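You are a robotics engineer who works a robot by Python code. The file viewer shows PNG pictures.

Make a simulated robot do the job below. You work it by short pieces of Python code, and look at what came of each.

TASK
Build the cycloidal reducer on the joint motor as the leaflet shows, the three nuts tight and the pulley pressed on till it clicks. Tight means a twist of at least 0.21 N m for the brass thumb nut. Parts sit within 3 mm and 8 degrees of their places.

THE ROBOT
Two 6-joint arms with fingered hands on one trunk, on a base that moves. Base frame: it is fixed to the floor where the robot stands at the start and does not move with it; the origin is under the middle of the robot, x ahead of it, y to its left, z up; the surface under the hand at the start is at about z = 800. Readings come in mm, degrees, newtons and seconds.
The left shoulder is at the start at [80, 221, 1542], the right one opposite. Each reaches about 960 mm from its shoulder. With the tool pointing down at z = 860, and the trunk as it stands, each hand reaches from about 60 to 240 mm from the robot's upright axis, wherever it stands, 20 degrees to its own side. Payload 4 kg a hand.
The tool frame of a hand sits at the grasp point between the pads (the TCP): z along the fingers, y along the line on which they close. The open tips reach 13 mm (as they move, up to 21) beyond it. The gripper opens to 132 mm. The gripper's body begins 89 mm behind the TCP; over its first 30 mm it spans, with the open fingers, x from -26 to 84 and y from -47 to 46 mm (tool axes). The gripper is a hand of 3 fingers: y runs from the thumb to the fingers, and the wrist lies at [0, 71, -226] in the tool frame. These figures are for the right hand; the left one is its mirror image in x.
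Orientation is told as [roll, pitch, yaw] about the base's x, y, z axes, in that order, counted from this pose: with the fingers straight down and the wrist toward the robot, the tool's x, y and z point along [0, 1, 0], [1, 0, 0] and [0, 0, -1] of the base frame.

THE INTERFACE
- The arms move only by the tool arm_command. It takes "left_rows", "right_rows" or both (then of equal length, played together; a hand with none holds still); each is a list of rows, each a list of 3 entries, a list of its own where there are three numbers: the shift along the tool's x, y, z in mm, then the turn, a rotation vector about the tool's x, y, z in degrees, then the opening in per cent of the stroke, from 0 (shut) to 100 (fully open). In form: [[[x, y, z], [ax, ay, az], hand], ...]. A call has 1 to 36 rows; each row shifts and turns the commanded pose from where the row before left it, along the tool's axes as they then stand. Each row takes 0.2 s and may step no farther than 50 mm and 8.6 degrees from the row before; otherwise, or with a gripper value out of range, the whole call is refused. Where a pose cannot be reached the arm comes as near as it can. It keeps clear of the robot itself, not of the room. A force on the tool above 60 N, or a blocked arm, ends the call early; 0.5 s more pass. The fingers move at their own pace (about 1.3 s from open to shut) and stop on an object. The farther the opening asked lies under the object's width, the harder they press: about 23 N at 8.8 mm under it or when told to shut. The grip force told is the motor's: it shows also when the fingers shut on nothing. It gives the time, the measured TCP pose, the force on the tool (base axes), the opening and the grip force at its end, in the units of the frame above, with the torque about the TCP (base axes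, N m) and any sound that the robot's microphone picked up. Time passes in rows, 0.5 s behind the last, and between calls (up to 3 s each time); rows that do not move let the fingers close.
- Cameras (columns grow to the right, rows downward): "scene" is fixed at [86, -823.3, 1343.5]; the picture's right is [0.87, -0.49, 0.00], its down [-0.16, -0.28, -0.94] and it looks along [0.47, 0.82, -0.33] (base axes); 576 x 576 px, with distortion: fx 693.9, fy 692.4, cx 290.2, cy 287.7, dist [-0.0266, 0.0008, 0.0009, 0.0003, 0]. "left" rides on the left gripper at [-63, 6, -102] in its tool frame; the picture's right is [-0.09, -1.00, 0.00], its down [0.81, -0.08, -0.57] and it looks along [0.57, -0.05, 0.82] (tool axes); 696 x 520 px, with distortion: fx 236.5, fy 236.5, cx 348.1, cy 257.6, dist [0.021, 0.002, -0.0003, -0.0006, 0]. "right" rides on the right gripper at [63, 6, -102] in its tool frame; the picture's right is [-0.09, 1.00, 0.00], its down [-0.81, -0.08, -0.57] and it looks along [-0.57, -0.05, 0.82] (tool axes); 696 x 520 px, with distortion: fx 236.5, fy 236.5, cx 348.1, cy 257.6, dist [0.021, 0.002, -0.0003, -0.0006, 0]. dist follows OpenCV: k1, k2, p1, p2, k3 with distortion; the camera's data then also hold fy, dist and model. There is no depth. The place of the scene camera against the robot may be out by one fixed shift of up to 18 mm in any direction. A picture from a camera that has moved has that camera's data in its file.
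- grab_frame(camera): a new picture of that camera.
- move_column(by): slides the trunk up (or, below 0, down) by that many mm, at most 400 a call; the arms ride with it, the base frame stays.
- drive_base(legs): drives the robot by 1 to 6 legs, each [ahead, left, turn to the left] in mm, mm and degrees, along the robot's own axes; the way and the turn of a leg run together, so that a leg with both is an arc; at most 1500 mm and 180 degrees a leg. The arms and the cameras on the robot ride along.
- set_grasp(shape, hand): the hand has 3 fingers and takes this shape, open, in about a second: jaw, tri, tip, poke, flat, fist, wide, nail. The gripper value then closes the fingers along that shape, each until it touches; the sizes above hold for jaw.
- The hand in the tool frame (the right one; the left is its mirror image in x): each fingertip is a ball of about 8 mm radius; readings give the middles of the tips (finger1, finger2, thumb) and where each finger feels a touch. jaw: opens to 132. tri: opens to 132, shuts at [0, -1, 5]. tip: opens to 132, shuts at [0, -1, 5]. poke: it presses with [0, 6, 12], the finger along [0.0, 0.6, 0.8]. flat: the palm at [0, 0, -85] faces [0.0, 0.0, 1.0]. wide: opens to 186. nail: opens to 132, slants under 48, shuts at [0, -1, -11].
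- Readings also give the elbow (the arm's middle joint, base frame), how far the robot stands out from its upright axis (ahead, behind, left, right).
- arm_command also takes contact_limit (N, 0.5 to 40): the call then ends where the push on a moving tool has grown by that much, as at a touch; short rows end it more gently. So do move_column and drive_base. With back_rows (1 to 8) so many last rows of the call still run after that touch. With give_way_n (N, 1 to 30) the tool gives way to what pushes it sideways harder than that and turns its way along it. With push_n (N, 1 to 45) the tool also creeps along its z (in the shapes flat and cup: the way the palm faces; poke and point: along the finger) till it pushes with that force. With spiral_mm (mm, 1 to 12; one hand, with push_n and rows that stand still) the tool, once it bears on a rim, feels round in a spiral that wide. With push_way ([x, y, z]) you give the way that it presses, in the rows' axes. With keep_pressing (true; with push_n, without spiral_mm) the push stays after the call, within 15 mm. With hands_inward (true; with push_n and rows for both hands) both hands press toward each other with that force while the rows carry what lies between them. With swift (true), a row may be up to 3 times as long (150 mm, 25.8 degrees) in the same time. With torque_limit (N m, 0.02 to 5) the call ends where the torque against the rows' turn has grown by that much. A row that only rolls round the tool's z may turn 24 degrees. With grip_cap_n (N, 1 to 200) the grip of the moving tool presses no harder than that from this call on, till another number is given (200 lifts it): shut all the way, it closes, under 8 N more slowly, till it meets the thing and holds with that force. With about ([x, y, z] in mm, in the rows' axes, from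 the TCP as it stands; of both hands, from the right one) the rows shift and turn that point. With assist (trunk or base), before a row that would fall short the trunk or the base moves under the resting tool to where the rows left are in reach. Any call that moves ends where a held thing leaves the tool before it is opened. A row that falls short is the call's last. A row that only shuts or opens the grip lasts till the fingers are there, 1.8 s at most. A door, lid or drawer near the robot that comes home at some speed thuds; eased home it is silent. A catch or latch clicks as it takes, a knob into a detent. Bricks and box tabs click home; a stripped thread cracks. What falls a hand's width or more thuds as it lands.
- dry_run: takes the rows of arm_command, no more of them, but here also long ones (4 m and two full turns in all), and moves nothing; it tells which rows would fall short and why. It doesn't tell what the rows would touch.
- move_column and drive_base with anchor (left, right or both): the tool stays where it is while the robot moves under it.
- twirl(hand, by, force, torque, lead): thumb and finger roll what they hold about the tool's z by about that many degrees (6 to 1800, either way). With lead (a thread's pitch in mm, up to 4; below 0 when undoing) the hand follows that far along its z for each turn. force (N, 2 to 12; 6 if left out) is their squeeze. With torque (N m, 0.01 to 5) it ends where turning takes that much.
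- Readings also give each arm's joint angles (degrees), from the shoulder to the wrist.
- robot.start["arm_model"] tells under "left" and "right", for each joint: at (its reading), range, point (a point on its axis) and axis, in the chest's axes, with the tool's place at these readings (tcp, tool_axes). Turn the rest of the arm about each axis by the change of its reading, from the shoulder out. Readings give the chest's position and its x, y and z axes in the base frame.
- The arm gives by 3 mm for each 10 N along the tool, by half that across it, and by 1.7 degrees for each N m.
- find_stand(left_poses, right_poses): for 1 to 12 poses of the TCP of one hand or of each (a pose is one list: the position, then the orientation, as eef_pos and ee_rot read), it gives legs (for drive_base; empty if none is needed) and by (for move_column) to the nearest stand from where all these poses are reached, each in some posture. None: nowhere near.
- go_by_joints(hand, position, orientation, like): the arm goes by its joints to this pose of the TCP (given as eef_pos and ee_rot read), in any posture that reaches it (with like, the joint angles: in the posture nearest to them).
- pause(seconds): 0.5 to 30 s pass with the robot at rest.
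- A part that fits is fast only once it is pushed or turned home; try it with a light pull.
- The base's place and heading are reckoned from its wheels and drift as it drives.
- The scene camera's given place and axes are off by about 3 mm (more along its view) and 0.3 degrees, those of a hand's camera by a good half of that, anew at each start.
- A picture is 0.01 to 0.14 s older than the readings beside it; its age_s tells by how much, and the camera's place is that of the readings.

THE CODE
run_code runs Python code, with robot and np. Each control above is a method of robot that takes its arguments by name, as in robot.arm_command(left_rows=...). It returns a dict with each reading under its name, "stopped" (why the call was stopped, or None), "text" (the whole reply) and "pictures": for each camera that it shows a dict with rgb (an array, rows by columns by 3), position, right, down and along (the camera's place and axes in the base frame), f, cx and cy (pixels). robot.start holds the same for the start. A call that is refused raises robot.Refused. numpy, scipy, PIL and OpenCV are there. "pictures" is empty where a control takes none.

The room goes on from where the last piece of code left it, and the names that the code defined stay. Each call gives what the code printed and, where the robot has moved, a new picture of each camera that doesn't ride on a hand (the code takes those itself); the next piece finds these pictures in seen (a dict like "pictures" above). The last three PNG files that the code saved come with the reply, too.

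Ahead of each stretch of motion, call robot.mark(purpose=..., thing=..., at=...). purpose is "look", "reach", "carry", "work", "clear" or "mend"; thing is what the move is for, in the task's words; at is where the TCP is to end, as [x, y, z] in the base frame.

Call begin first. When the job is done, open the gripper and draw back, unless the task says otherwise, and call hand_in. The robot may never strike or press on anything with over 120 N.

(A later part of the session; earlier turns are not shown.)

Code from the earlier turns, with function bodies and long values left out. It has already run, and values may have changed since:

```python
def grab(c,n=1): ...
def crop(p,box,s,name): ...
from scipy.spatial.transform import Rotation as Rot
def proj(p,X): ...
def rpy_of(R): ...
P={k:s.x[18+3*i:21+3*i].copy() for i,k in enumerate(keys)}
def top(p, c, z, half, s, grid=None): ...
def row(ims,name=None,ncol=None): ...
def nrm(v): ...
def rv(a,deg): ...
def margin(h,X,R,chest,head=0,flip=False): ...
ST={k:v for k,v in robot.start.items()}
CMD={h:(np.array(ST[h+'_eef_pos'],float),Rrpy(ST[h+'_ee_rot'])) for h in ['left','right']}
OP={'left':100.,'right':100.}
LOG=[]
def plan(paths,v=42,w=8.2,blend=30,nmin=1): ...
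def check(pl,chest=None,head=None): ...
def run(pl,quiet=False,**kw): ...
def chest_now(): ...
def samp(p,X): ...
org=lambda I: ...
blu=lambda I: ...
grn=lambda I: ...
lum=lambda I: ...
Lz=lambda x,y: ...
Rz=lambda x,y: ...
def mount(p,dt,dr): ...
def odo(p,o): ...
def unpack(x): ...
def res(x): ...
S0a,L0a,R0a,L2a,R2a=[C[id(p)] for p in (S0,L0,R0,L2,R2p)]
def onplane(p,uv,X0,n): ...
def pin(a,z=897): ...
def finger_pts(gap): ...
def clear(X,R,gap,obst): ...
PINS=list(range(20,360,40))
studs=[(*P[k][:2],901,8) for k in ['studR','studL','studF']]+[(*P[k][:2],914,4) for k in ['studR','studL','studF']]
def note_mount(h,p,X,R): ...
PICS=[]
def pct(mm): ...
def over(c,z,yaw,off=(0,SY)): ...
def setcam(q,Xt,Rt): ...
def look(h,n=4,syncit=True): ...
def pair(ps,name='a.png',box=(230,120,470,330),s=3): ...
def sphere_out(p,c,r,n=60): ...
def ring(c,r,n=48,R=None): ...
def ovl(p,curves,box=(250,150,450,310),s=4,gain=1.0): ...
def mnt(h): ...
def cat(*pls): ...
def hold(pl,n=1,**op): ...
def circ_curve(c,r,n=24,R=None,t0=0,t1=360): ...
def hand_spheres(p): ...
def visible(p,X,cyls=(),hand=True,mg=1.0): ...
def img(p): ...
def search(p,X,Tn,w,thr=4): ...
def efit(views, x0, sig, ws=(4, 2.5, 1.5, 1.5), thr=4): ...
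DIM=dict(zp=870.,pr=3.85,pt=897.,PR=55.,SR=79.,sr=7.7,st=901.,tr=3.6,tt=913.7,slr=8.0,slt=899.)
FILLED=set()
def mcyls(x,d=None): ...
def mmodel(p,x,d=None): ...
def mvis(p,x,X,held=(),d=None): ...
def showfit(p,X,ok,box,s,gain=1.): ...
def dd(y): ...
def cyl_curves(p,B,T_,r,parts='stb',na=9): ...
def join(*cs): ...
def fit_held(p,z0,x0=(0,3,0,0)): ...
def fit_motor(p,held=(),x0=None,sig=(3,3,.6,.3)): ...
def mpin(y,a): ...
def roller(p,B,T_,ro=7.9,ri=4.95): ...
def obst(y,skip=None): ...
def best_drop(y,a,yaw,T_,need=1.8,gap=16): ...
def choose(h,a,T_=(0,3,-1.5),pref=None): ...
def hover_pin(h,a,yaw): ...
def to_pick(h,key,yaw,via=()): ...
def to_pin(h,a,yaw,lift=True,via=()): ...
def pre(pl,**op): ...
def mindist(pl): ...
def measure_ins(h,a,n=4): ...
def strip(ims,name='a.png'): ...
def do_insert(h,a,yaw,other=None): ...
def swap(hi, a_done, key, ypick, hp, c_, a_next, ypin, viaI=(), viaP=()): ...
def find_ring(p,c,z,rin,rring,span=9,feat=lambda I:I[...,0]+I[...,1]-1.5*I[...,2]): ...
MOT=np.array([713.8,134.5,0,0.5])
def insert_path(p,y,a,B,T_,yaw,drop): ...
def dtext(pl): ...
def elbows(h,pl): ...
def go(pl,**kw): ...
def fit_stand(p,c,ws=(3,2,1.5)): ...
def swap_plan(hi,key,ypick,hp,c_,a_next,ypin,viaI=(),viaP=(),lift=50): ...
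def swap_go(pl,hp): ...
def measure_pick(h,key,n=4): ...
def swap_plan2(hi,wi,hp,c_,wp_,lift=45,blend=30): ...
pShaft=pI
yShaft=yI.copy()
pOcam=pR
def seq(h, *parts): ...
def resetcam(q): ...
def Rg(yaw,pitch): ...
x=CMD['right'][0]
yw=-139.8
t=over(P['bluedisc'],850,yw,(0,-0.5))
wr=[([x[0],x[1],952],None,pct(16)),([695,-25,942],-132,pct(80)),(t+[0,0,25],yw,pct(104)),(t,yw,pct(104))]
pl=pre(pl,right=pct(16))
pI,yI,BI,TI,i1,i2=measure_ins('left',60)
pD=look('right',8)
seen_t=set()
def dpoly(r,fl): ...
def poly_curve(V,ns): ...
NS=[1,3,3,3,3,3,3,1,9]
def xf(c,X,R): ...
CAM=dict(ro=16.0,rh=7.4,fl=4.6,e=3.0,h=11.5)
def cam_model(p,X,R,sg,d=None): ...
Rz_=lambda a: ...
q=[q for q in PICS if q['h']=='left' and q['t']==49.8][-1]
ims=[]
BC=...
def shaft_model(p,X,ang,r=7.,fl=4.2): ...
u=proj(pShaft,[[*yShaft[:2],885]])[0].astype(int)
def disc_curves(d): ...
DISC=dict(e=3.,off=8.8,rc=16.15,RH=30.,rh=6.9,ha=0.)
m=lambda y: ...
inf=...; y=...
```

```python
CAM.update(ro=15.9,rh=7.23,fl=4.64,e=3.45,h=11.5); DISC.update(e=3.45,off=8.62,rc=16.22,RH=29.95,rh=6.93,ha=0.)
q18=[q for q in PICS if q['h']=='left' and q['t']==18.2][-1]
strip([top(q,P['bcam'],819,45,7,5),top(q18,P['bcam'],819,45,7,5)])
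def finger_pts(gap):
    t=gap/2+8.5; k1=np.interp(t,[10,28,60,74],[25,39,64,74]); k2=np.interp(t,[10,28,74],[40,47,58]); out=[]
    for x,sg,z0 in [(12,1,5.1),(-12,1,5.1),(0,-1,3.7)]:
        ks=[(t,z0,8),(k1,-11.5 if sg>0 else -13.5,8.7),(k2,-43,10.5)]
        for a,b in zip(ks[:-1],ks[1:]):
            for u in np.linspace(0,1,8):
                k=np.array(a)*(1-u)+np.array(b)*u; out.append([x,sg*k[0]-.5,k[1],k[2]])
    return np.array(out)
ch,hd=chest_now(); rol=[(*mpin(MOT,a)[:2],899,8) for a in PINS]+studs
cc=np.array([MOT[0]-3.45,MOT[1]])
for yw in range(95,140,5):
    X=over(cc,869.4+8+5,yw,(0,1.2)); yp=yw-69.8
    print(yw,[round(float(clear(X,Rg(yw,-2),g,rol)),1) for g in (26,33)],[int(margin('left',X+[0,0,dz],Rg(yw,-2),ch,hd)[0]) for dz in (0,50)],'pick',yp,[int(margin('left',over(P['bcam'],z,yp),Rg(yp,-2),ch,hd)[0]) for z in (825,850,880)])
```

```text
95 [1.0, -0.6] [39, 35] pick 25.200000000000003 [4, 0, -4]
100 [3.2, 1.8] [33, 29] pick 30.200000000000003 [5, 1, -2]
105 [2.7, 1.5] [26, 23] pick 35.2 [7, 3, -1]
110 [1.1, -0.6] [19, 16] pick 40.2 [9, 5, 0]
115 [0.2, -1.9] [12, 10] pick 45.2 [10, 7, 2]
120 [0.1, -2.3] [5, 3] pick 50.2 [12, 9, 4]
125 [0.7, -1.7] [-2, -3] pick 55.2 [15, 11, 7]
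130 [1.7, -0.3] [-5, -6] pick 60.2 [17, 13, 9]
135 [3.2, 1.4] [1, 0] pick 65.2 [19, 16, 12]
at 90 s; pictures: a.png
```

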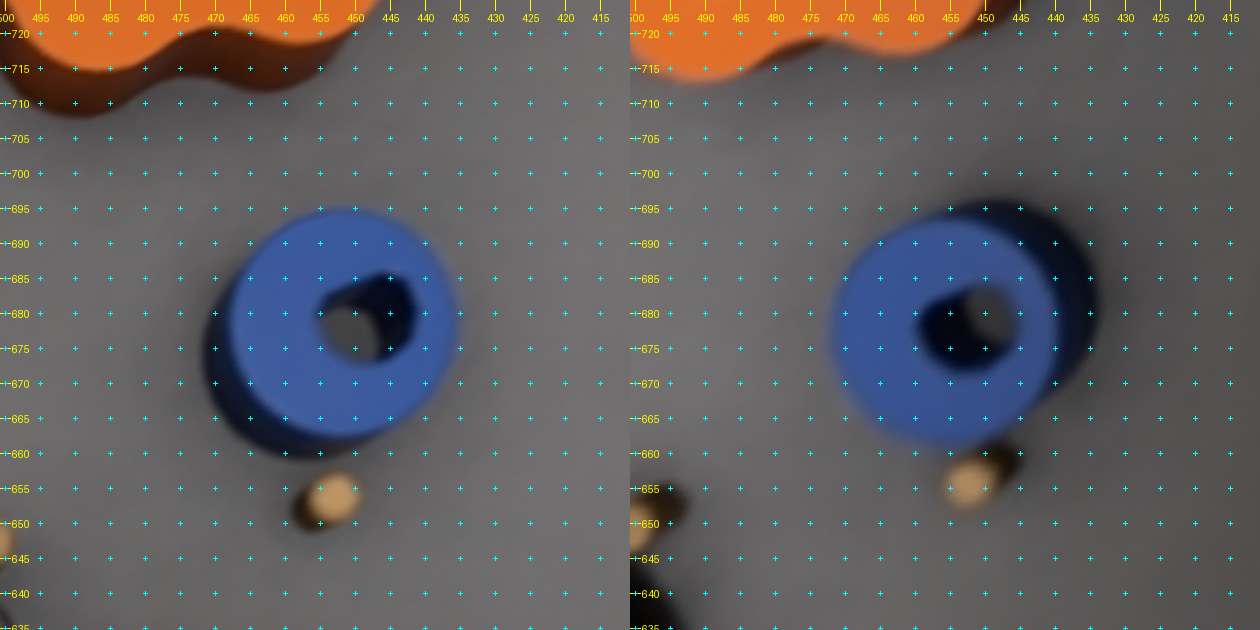

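```python
def overR(c,z,R,off): return np.array([c[0],c[1],z])-np.r_[(R@[off[0],off[1],4.4])[:2],0]
cc=np.array([BC[0],BC[1]])+3.45*np.array([np.cos(np.radians(BC[2]+90)),np.sin(np.radians(BC[2]+90))]); print(cc)
x=CMD['left'][0]; Rp=Rg(37,-2); t=overR(cc,845,Rp,(0,1.2))
OP['left']=pct(16); pl=plan({'left':[([x[0],x[1],948],None),([700,350,925],75,pct(40)),(t+[0,-6,35],Rg(48,-2),pct(40)),(t,Rp,pct(40))]},blend=30); OP['left']=0
pl=pre(pl,left=pct(16)); check(pl)
robot.mark(purpose='reach',thing='blue cam',at=list(t)); r=go(pl)
def fit_cam(p,x0,sg,z=823.0):
    m=lambda y:cam_model(p,np.array([y[0],y[1],z]),Rz_(y[2]),sg)
    y,inf=efit([(p,m,lambda y,X:visible(p,X))],x0,[3,3,4],ws=(6,4,2,1.5,1.5)); print('cam',y,inf['n'],inf['med'],inf['sd'])
    c=y[:2]+CAM['e']*sg*np.array([-np.sin(np.radians(y[2])),np.cos(np.radians(y[2]))])
    return y,c,showfit(p,m(y)[0],inf['D'][0][0],(270,150,430,300),6,1.4)
pL=look('left',6); BC,cc,im=fit_cam(pL,BC[:3],1); print(cc); im.save('a.png')
```

```text
[676.84 453.75]
left 13 margins [48, 45, 40, 36, 32, 27, 23, 17, 11, 7, 4, 4, 4] end q [  -2.51   -9.03   89.47   24.53 -110.04   41.62]
left pos [673.6 451.3 844.4] rot [0.2, -2.0, 37.1] d(cmd) [-2.16 -1.64 -0.6 ] [0.16 0.12 0.11] F [-0.2, -0.3, 0.2] T [0.01, 0.01, -0.02] gap 37.7 grip 0.1
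t 94.1 stopped None chest [339.9, 282.8, 1541.0]
  > left joints allow a turn about the tool's z of: [10.0, -120.0]
cam [678.71 451.17  20.91] 89 0.14 [0.05 0.05 1.02]
[677.48 454.4 ]
at 94 s; pictures: scene, a.png
```

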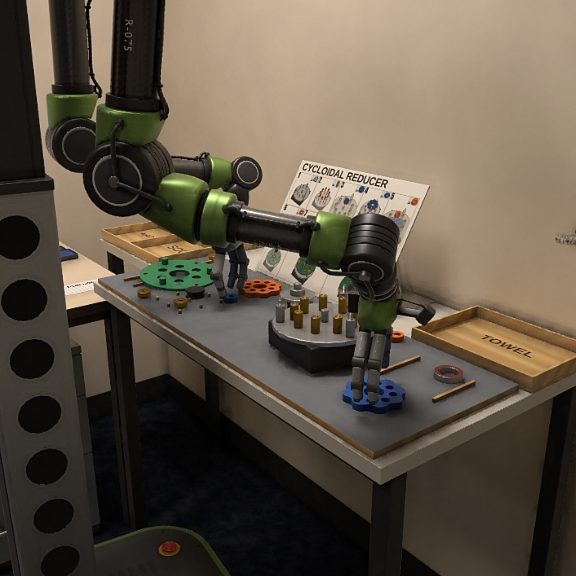

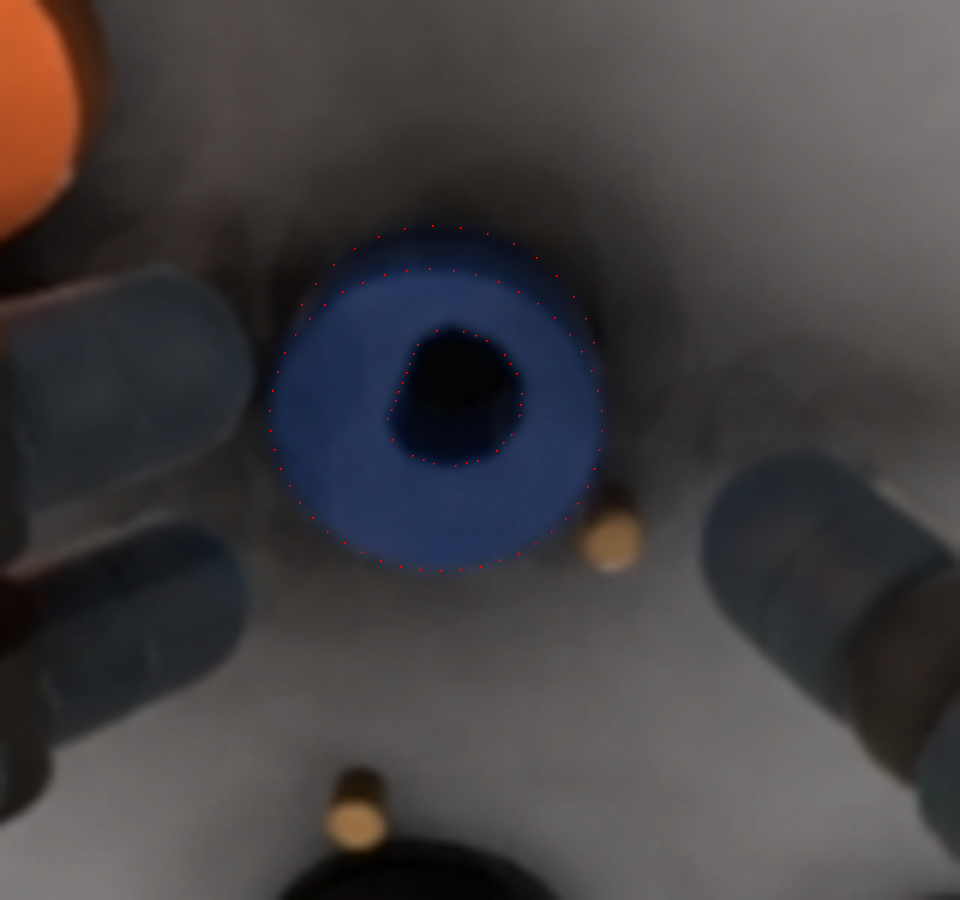

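```python
g=overR(cc,822.3,Rp,(0,1.4))
pl=plan({'left':[(g+[0,0,14],Rp),(g+[0,0,4],Rp)]},v=5,blend=3)
pl['left']+=[(g+[0,0,z],Rp,OP['left']) for z in (3,2,1,0)]
robot.mark(purpose='reach',thing='blue cam',at=list(g)); r=go(pl,contact_limit=2.5); print(ST.get('left_touch'),ST['left_fingertips'])
pL=look('left',6); y,c2,im=fit_cam(pL,BC,1); im.save('a.png'); print(pL['X'],(np.r_[c2,823]-pL['X'])@pL['R'],[ (pL['X']+pL['R']@t)[2]-8 for t in pL['tips']])
```

```text
left pos [677. 455. 828.] rot [0.2, -2.0, 37.0] d(cmd) [0. 0. 0.] [0. 0. 0.] F [1.0, 1.2, -0.5] T [0.02, 0.01, 0.02] gap 37.9 grip 0.0
t 96.3 stopped stopped in row 9 (left hand): the force on the tool changed by as much as was asked; the commanded pose now lies on the row's line, as far along as the tool got chest [340.3, 282.9, 1540.9]
  > left joints allow a turn about the tool's z of: [30.0, -120.0]
  > stopped in row 9 (left hand): the force on the tool changed by as much as was asked; the commanded pose now lies on the row's line, as far along as the tool got
[[-5.7, 8.0, 4.8], [6.5, 7.6, 5.1], [1.0, -2.8, 3.5]] [[-11.7, 27.5, 5.3], [12.2, 27.0, 6.0], [-0.5, -29.5, 5.4]]
cam [679.28 451.71  21.52] 89 0.13 [0.05 0.05 0.93]
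[677.55 455.28 827.89] [-0.58 -0.01  4.89] [np.float64(815.4764413529979), np.float64(814.8573278416051), np.float64(813.4831822258792)]
at 96 s; pictures: scene, a.png
```

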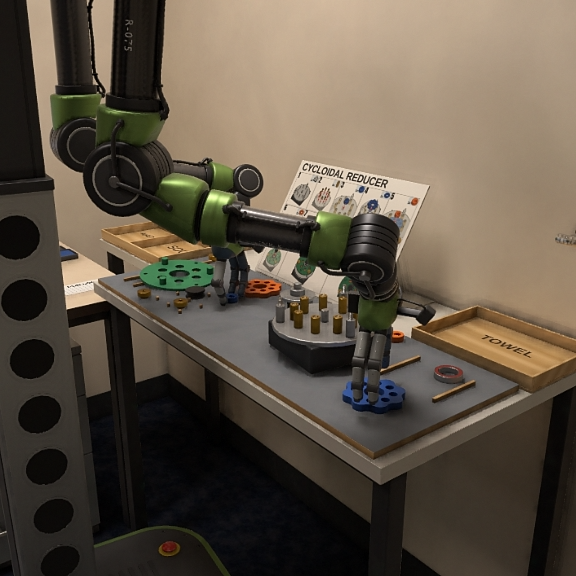

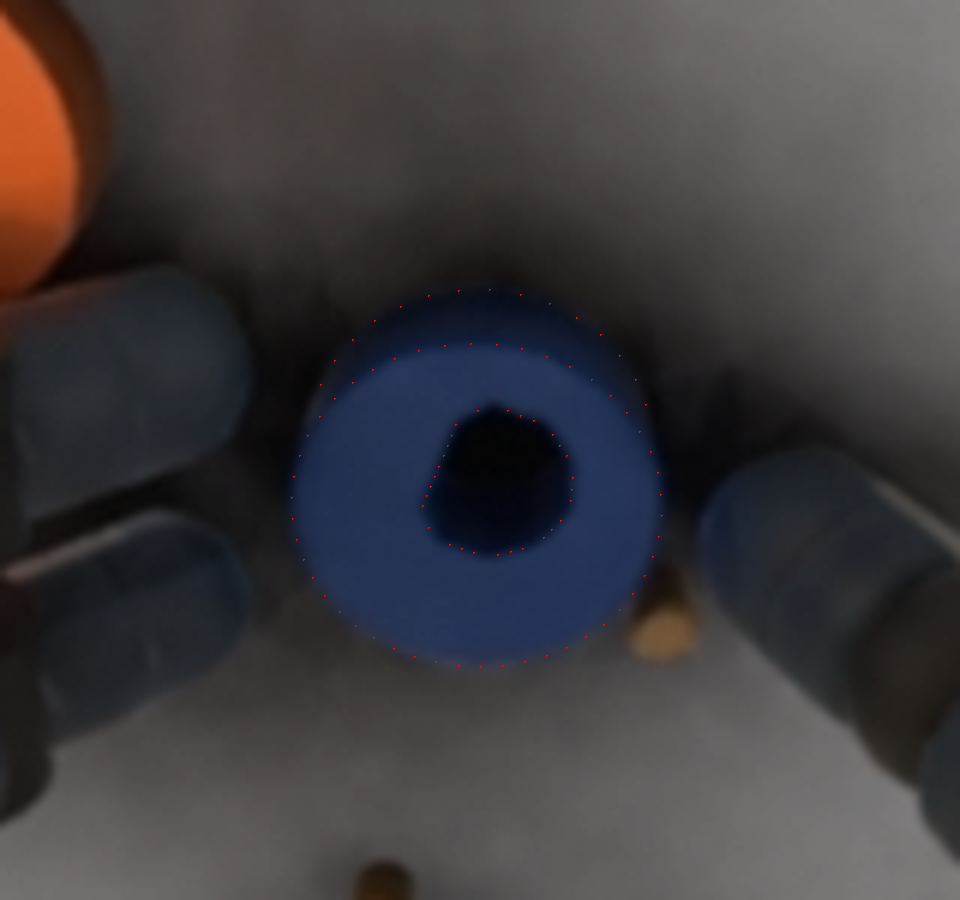

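```python
def upd(r):
    for k in list(ST):
        if k.endswith('_touch') or k.endswith('mean force'): ST.pop(k)
    for k,v in r.items():
        if k!='pictures': ST[k]=v
    LOG.append({k:v for k,v in r.items() if k!='pictures'}); return r
print(len(pl['left']),[round(float(p[0][2]),1) for p in pl['left']]); print(LOG[-1]['text']); print(LOG[-2]['left_fingertips'])
S4=grab('scene',8); S4a=dict(S0a); S4a['rgb']=S4['rgb']; S4a['f32']=S4['f32']
strip([ovl(S4a,[sphere_out(S4a,pL['X']+pL['R']@t,8) for t in pL['tips']],(205,270,255,315),16,1.3),ovl(pL,[sphere_out(pL,pL['X']+pL['R']@t,8) for t in pL['tips']],(260,170,440,300),5.5,1.8)])
# scale check of the cam's height
for p in [q for q in PICS if q['h']=='left'][-2:]:
    m=lambda y:cam_model(p,np.array([y[0],y[1],y[3]]),Rz_(y[2]),1,{**CAM,'h':y[4]})
    y,inf=efit([(p,m,lambda y,X:visible(p,X))],[*BC,823,11.5],[3,3,4,5,3],ws=(2,1.5,1.5)); print(y,inf['sd'])
```

```text
10 [842.6, 838.8, 834.8, 830.8, 827.7, 826.3, 825.3, 824.3, 823.3, 822.3]
time_s: 96.3
left_eef_pos: [677.0, 455.0, 828.0]
left_ee_rot: [0.2, -2.0, 37.0]
left_ft_force: [1.0, 1.2, -0.5]
left_wrist_torque: [0.02, 0.01, 0.02]
left_finger_gap: 37.9
left_gripper_force: 0.0
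left_shape: tip
left_fingertips: [[-11.7, 27.5, 5.3], [12.2, 27.0, 6.0], [-0.5, -29.5, 5.4]]
left_joint angles: [-2.3, -8.4, 0.0, 86.5, 24.0, -107.9, 40.5]
left_elbow: [397.2, 502.9, 1166.1]
right_eef_pos: [686.6, -55.5, 850.2]
right_ee_rot: [-0.1, 0.1, -139.9]
right_ft_force: [-0.7, -0.3, 0.1]
right_wrist_torque: [-0.03, -0.02, 0.02]
right_finger_gap: 105.2
right_gripper_force: 0.0
right_shape: tip
right_fingertips: [[11.5, 58.6, 6.2], [-11.4, 60.3, 5.2], [0.9, -61.5, 4.2]]
right_joint angles: [38.0, -15.5, 0.0, 96.1, 40.6, -75.0, 93.3]
right_elbow: [371.9, 101.3, 1170.2]
left joints allow a turn about the tool's z of: [30.0, -120.0]
trunk travel left (down, up): [-793.0, 47.0]
robot x, y, heading: [335.6, 284.9, 0.5]
stands out: [445.0, 290.0, 295.0, 451.0]
chest position: [340.3, 282.9, 1540.9]
chest axes: [[1.0, 0.0047, -0.0012], [-0.0047, 1.0, 0.0001], [0.0012, -0.0001, 1.0]]
stopped in row 9 (left hand): the force on the tool changed by as much as was asked; the commanded pose now lies on the row's line, as far along as the tool got
[[-11.7, 27.5, 5.3], [12.2, 27.0, 6.0], [-0.5, -29.5, 5.4]]
[678.52 451.45  20.76 822.28  12.19] [0.11 0.14 1.05 0.37 0.73]
[679.11 451.91  21.26 822.51  12.05] [0.11 0.12 0.93 0.29 0.62]
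at 96 s; pictures: a.png
```

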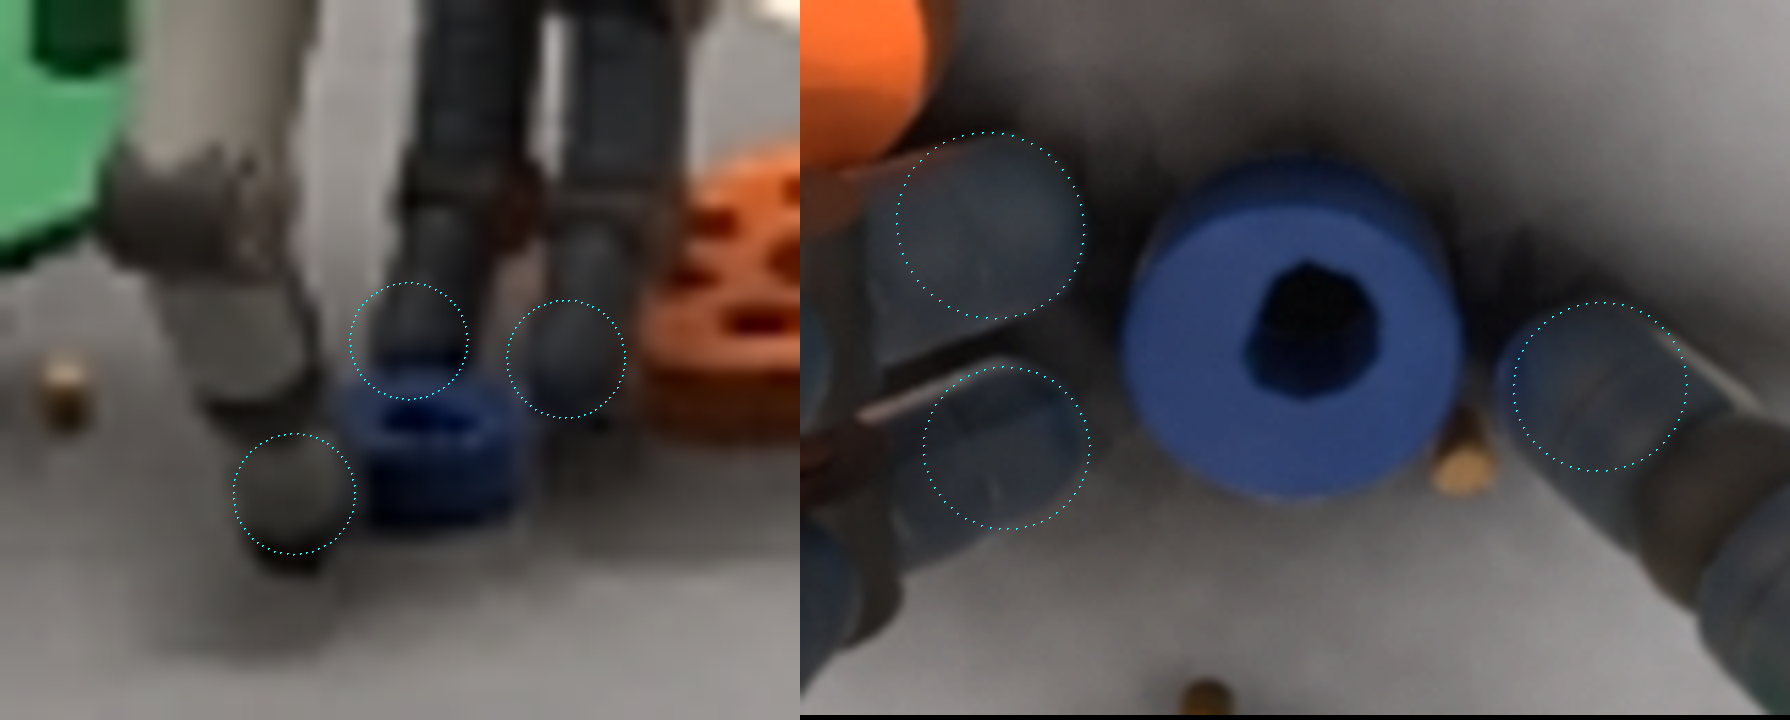

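```python
X,R=CMD['left']; robot.mark(purpose='reach',thing='blue cam (grip)',at=list(X))
pl={'left':[(X,R,OP['left']),(X,R,OP['left']),(X,R,0.)]}
r=run(pl,push_n=3,grip_cap_n=12); print(r['text'])
pL=look('left',6); y,c2,im=fit_cam(pL,BC,1,822.5); im.save('a.png'); print(pL['X'],(np.r_[c2,822.5]-pL['X'])@pL['R'],[ (pL['X']+pL['R']@t)[2] for t in pL['tips']])
S4=grab('scene',8); crop(S4,(205,270,255,315),16,'b.png')
```

```text
left pos [677.3 455.2 827.6] rot [0.2, -2.0, 37.0] d(cmd) [0. 0. 0.] [0. 0. 0.] F [0.2, -0.3, 0.4] T [0.02, -0.04, 0.0] gap 23.3 grip 12.0
t 98.4 stopped None chest [340.0, 282.8, 1540.9]
time_s: 98.4
left_eef_pos: [677.3, 455.2, 827.6]
left_ee_rot: [0.2, -2.0, 37.0]
left_ft_force: [0.2, -0.3, 0.4]
left_mean force: [-0.67, -0.68, 2.24]
left_wrist_torque: [0.02, -0.04, 0.0]
left_finger_gap: 23.3
left_gripper_force: 12.0
left_shape: tip
left_fingertips: [[-12.5, 18.9, 4.6], [11.5, 16.8, 5.4], [-0.3, -21.9, 4.4]]
left_touch: [[-8.8, 13.9, 5.6], [8.7, 11.6, 4.7], [-0.7, -16.5, 3.8]]
left_joint angles: [-2.3, -8.4, 0.0, 86.4, 23.9, -107.8, 40.4]
left_elbow: [403.7, 502.5, 1163.1]
right_eef_pos: [686.4, -55.5, 850.3]
right_ee_rot: [-0.1, 0.1, -139.9]
right_ft_force: [0.0, 0.1, -0.5]
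right_mean force: [0.07, -0.11, 0.01]
right_wrist_torque: [0.0, -0.02, 0.0]
right_finger_gap: 105.2
right_gripper_force: 0.0
right_shape: tip
right_fingertips: [[11.5, 58.6, 6.2], [-11.4, 60.3, 5.2], [0.9, -61.5, 4.2]]
right_joint angles: [37.9, -15.5, 0.0, 96.1, 40.6, -75.0, 93.3]
right_elbow: [371.9, 101.3, 1170.2]
left joints allow a turn about the tool's z of: [30.0, -120.0]
trunk travel left (down, up): [-793.0, 47.0]
robot x, y, heading: [335.7, 284.9, 0.5]
stands out: [445.0, 290.0, 295.0, 451.0]
chest position: [340.0, 282.8, 1540.9]
chest axes: [[1.0, 0.0047, -0.001], [-0.0047, 1.0, 0.0002], [0.001, -0.0002, 1.0]]
cam [679.36 452.13  21.86] 65 0.24 [0.05 0.06 1.16]
[677.84 455.45 827.48] [-0.25 -0.06  4.98] [np.float64(823.4853135121049), np.float64(822.7094702077026), np.float64(822.325265513362)]
at 98 s; pictures: scene, a.png, b.png
```

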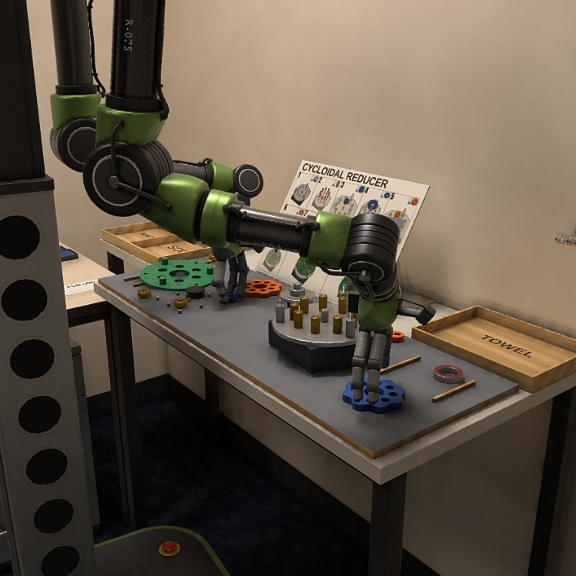

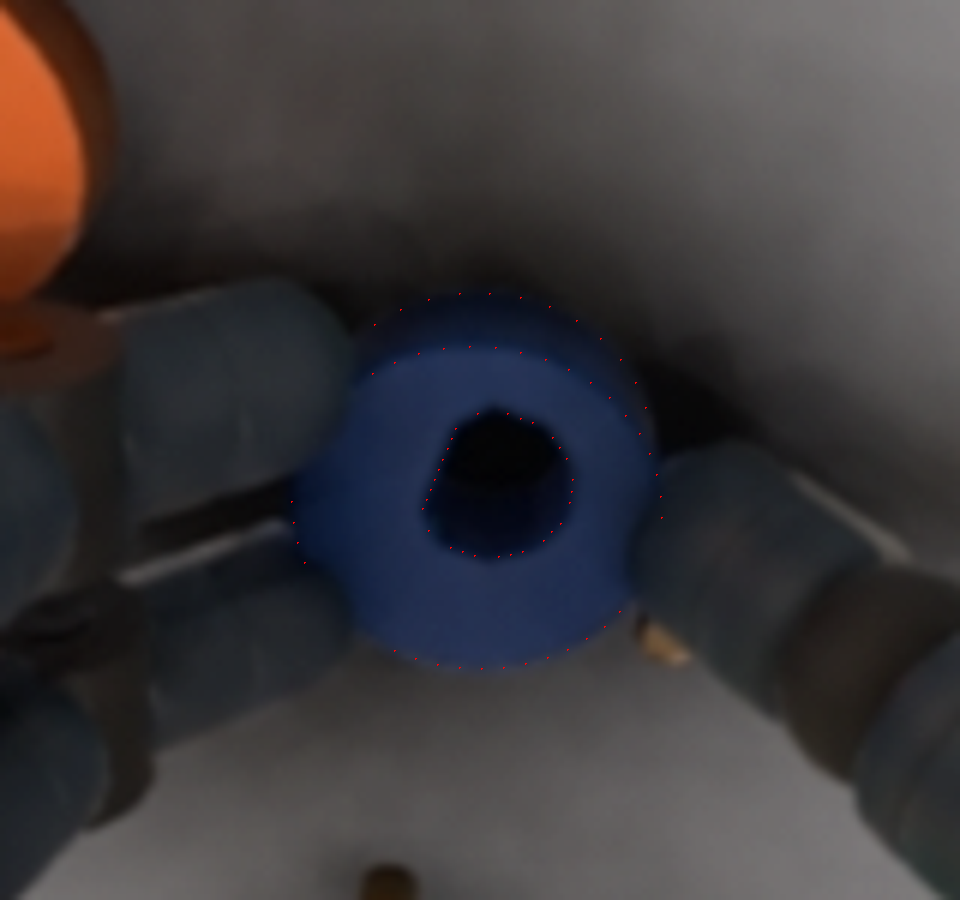

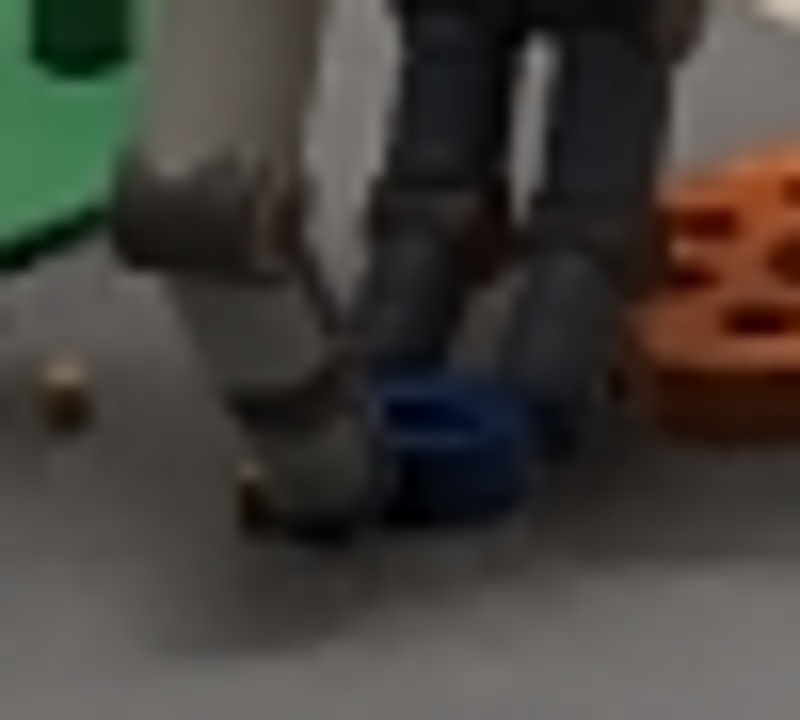

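```python
p0=pL; camR=p0['R'].T@Rz_(y[2]); camX=p0['R'].T@(np.array([y[0],y[1],822.5])-p0['X']); print(camX)
X,R=CMD['left']; pl=plan({'left':[(X+[0,0,12],R),(X+[2,-4,28],Rz_(8)@R)]},v=9,blend=5)
robot.mark(purpose='carry',thing='blue cam to the shaft',at=[714,134,912]); r=go(pl)
def fit_held_part(p,model,X0,R0,sig=(2,2,.5,1.5,1.5,3),ws=(4,2.5,1.5,1.5),mg=0.5,box=(270,150,430,300),s=6,gain=1.3,thr=4):
    def pose(y): return X0+y[:3],R0@Rot.from_rotvec(np.radians(y[3:6])).as_matrix()
    def m(y): a,b=pose(y); return model(p,p['X']+p['R']@a,p['R']@b)
    y,inf=efit([(p,m,lambda y,X:visible(p,X,mg=mg))],np.zeros(6),sig,ws=ws,thr=thr); print('in hand: change',y,'n',inf['n'],inf['med'],'sd',inf['sd'])
    return *pose(y),showfit(p,m(y)[0],inf['D'][0][0],box,s,gain)
pL=look('left',6); camX,camR,im=fit_held_part(pL,lambda p,X,R:cam_model(p,X,R,1),camX,camR,sig=(2,2,1,3,3,3)); im.save('a.png'); print(ST.get('left_touch'),ST['left_fingertips'])
```

```text
[-3.58 -0.96  4.94]
left pos [679.2 451.4 855.5] rot [0.2, -2.0, 45.0] d(cmd) [-0.64 -0.05  0.02] [-0.01 -0.04  0.02] F [0.2, -0.7, 0.5] T [0.02, 0.01, 0.02] gap 23.6 grip 11.8
t 99.8 stopped None chest [340.0, 282.8, 1541.0]
  > left joints allow a turn about the tool's z of: [10.0, -110.0]
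in hand: change [ 0.08 -0.07 -0.18 -0.67 -0.04 -0.25] n 74 0.11 sd [0.21 0.09 0.4  0.62 0.9  1.56]
[[-9.6, 14.0, 5.6], [9.0, 12.2, 4.5], [-1.4, -16.5, 4.1]] [[-12.5, 18.9, 4.6], [11.5, 16.8, 5.4], [-0.3, -21.9, 4.4]]
at 100 s; pictures: scene, a.png
```

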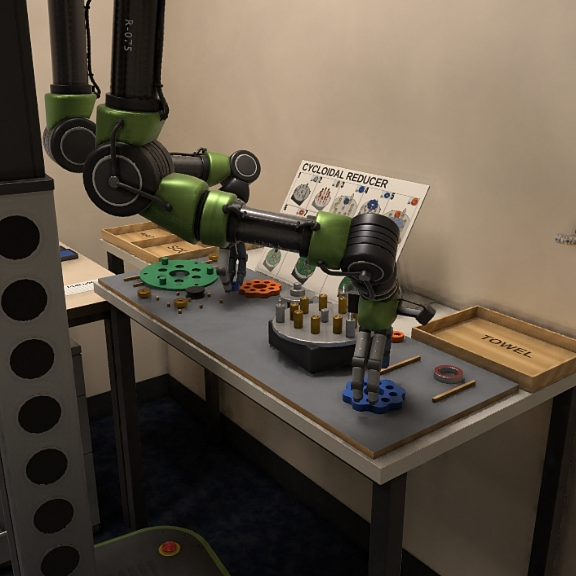

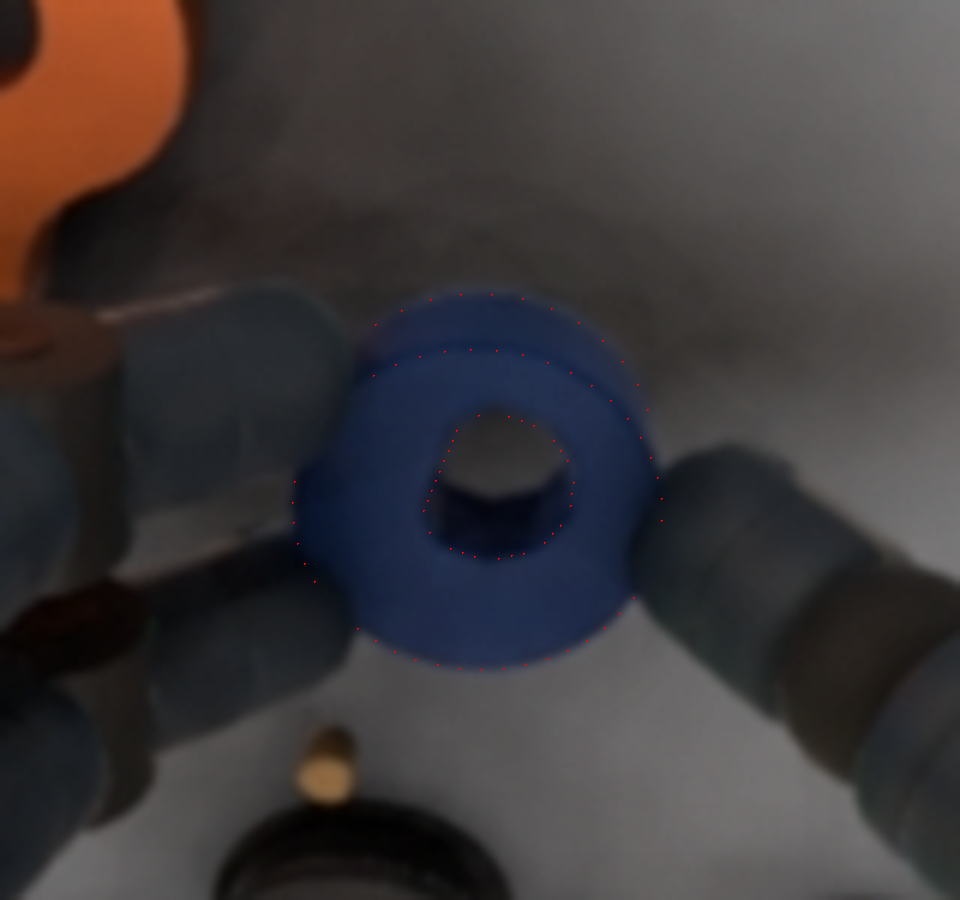

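```python
camR=p0['R'].T@Rz_(21.3)
def place_pose(Xw,Rw,Xin,Rin):
    R=Rw@Rin.T; return np.array(Xw,float)-R@Xin,R
Xh,Rh=place_pose([MOT[0],MOT[1],891.5+5+12],Rz_(90.4),camX,camR); print(Xh,rpy_of(Rh))
X,R=CMD['left']
pl=plan({'left':[([690,400,905],Rg(62,-2)),([712,250,955],Rg(92,-2)),(Xh+[0,0,35],Rh),(Xh,Rh)]},blend=30); check(pl)
r=go(pl)
def mcyls(x,d=None):
    d=d or DIM; out=[]
    for a in PINS:
        t=np.radians(a+x[3]); c=(x[0]+d['PR']*np.cos(t),x[1]+d['PR']*np.sin(t))
        out.append((*c,d['zp']+x[2],d['slt']+x[2],d['slr'],RPARTS))
    for a in (30,150,270):
        t=np.radians(a+x[3]); c=(x[0]+d['SR']*np.cos(t),x[1]+d['SR']*np.sin(t))
        out.append((*c,d['zp']+x[2],d['st']+x[2],d['sr'],'stb')); out.append((*c,d['st']+x[2],d['tt']+x[2],d['tr'],'s'))
    return out
RPARTS='stb'; DIM.update(slr=7.85,slt=898.3)
pL=look('left',6); camX2,camR2,im=fit_held_part(pL,lambda p,X,R:cam_model(p,X,R,1),camX,camR,sig=(2,2,.5,1,1,1.5))
cw=pL['X']+pL['R']@camX2; yM,inf=fit_motor(pL,[(cw[0]-3.4,cw[1],cw[2]-12,cw[2],17)])
print('hole',cw,'offset',cw[:2]-yM[:2],'angle',np.degrees(np.arctan2((pL['R']@camR2)[1,0],(pL['R']@camR2)[0,0])))
strip([showfit(pL,mmodel(pL,yM)[0],inf['D'][0][0],(190,60,510,370),3,1.3),im])
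```

```text
[710.22 134.37 913.3 ] [  0.23  -1.98 106.08]
left 11 margins [7, 10, 15, 22, 28, 34, 40, 34, 24, 22, 23] end q [-48.1    5.44  85.63  19.09 -57.63 148.66]
left pos [710.3 135.2 915.3] rot [0.2, -1.8, 106.0] d(cmd) [0.08 0.83 2.  ] [-0.16 -0.08 -0.08] F [0.2, 0.5, 0.3] T [-0.03, 0.01, -0.02] gap 23.2 grip 12.0
t 102.6 stopped None chest [340.9, 282.0, 1539.3]
  > left joints allow a turn about the tool's z of: [110.0, -10.0]
in hand: change [-0.76  0.09 -0.28  0.82  0.14  0.5 ] n 75 0.23 sd [0.15 0.08 0.28 0.51 0.65 1.13]
left motor [713.89 133.96  -0.5    0.46] n 294 0.32 [0.02 0.02 0.08 0.02]
hole [715.09 135.72 910.82] offset [1.2  1.76] angle 90.84148289957591
at 103 s; pictures: scene, a.png
```

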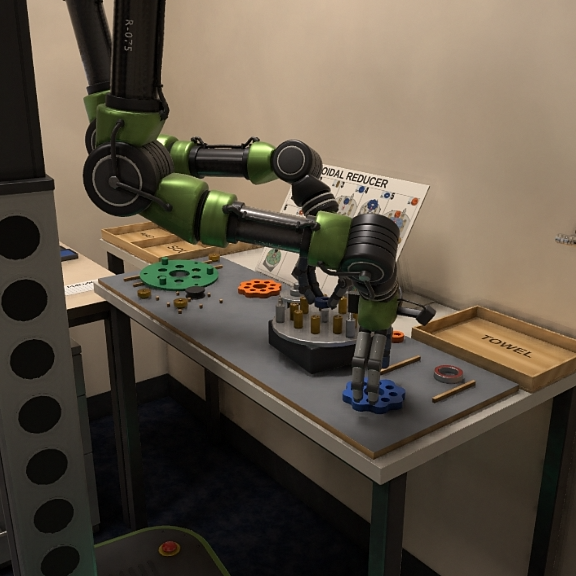

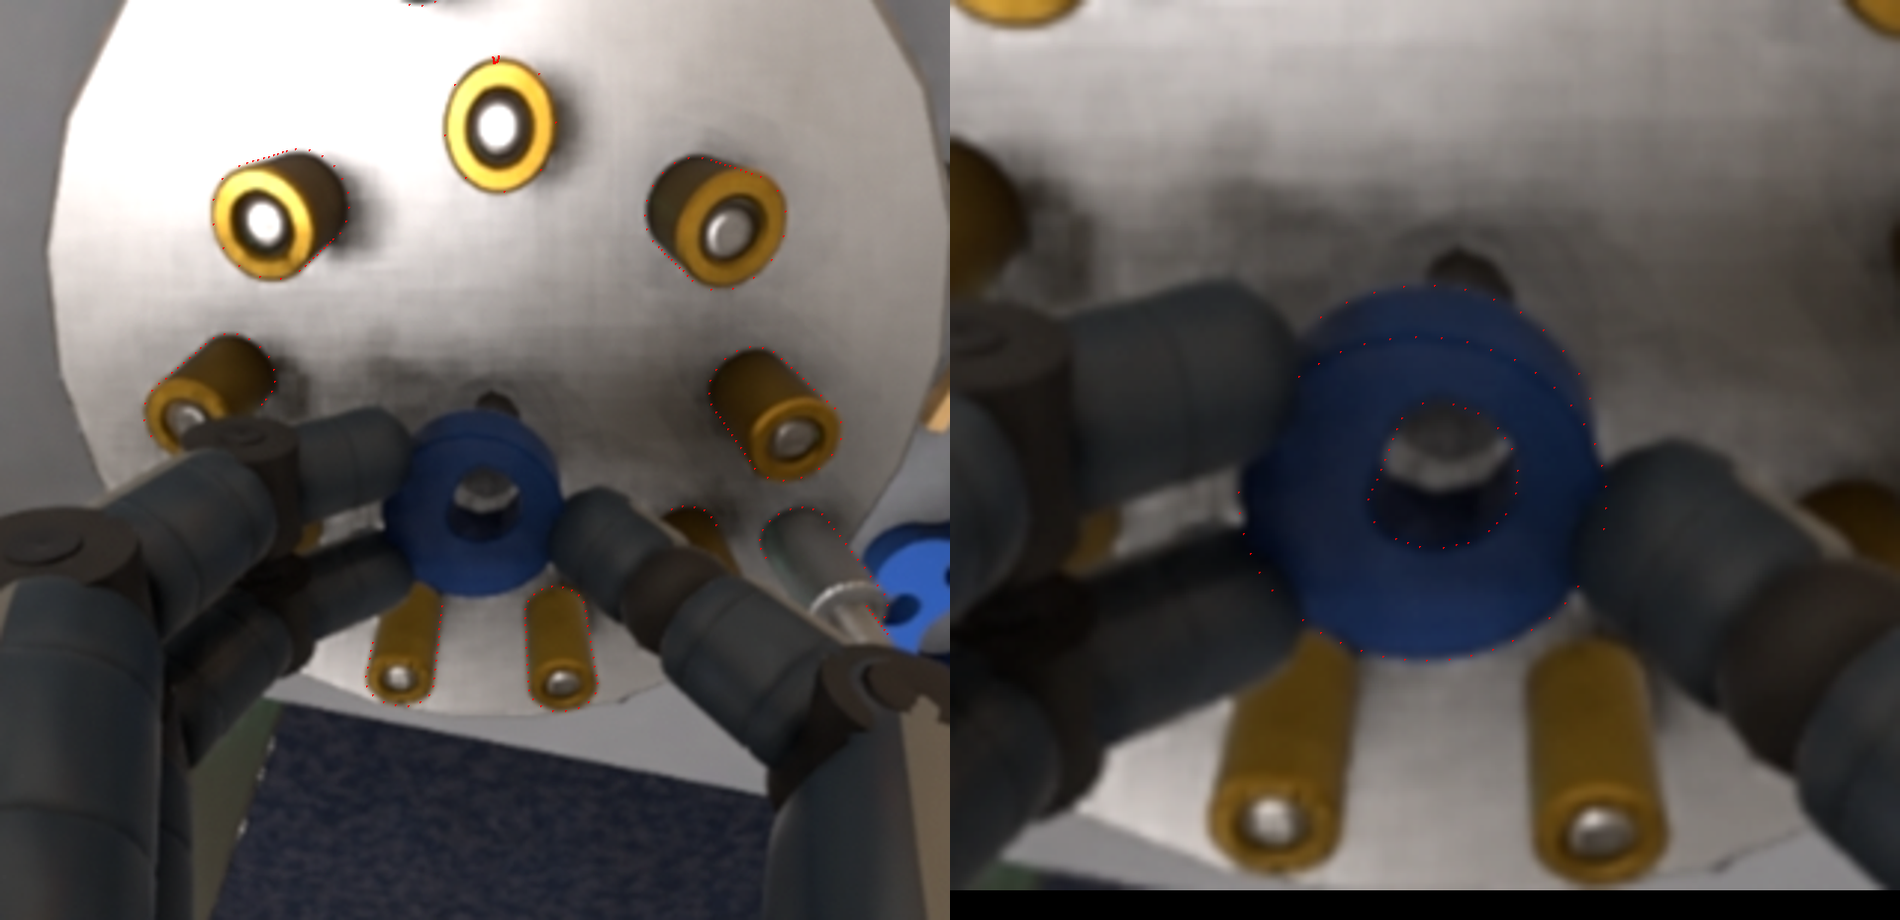

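```python
camX=camX2.copy()
ovl(pL,[(shaft_model(pL,np.array([yM[0],yM[1],z+yM[2]]),90.4)[0],col) for z,col in ((891.5,(255,0,0)),(869.4,(0,255,0)))],(320,175,385,250),12,1.8).save('b.png')
def cam_at(z): return place_pose([yM[0],yM[1],z+12+yM[2]],Rz_(90.4),camX,camR)
pl=plan({'left':[cam_at(894)]},v=3)
pl['left']+=[(*cam_at(z),0.) for z in (893,892,891,890,889,887.5)]
robot.mark(purpose='carry',thing='blue cam onto the shaft',at=list(cam_at(869.4)[0])); r=go(pl,contact_limit=4)
def cam_report(h,sg,Xin,Rin,name='a.png'):
    p=look(h,6); X2,R2_,im=fit_held_part(p,lambda p,X,R:cam_model(p,X,R,sg),Xin,Rin,sig=(2,2,.5,1.5,1.5,1.5))
    cw=p['X']+p['R']@X2; y,inf=fit_motor(p,[(cw[0]-3.4*sg,cw[1],cw[2]-12,cw[2],17)]); Rw=p['R']@R2_
    print('hole',cw,'foot z',cw[2]-12-y[2],'offset',cw[:2]-y[:2],'angle',np.degrees(np.arctan2(Rw[1,0],Rw[0,0])))
    strip([im,ovl(p,[(shaft_model(p,np.array([y[0],y[1],891.5+y[2]]),90.4)[0],(255,0,0))],(315,190,385,265),12,1.8)],name)
    return p,X2,R2_,y
pL,X2,R2_,y2=cam_report('left',1,camX,camR)
```

```text
left pos [709.7 133.5 902.8] rot [0.3, -1.9, 106.0] d(cmd) [ 0.1  -0.04 -0.71] [-0.1   0.05 -0.08] F [-0.1, -0.5, -0.3] T [0.04, -0.01, -0.01] gap 23.7 grip 11.7
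t 104.6 stopped None chest [340.9, 281.8, 1539.3]
  > left joints allow a turn about the tool's z of: [120.0, -10.0]
in hand: change [ 0.16 -0.26 -0.19  0.03  0.11  0.63] n 73 0.23 sd [0.14 0.07 0.28 0.51 0.74 1.03]
left motor [713.94 132.98  -0.42   0.49] n 276 0.31 [0.02 0.02 0.07 0.02]
hole [713.92 132.71 898.79] foot z 887.20772450016 offset [-0.02 -0.26] angle 90.95135637452321
at 105 s; pictures: scene, b.png, a.png
```

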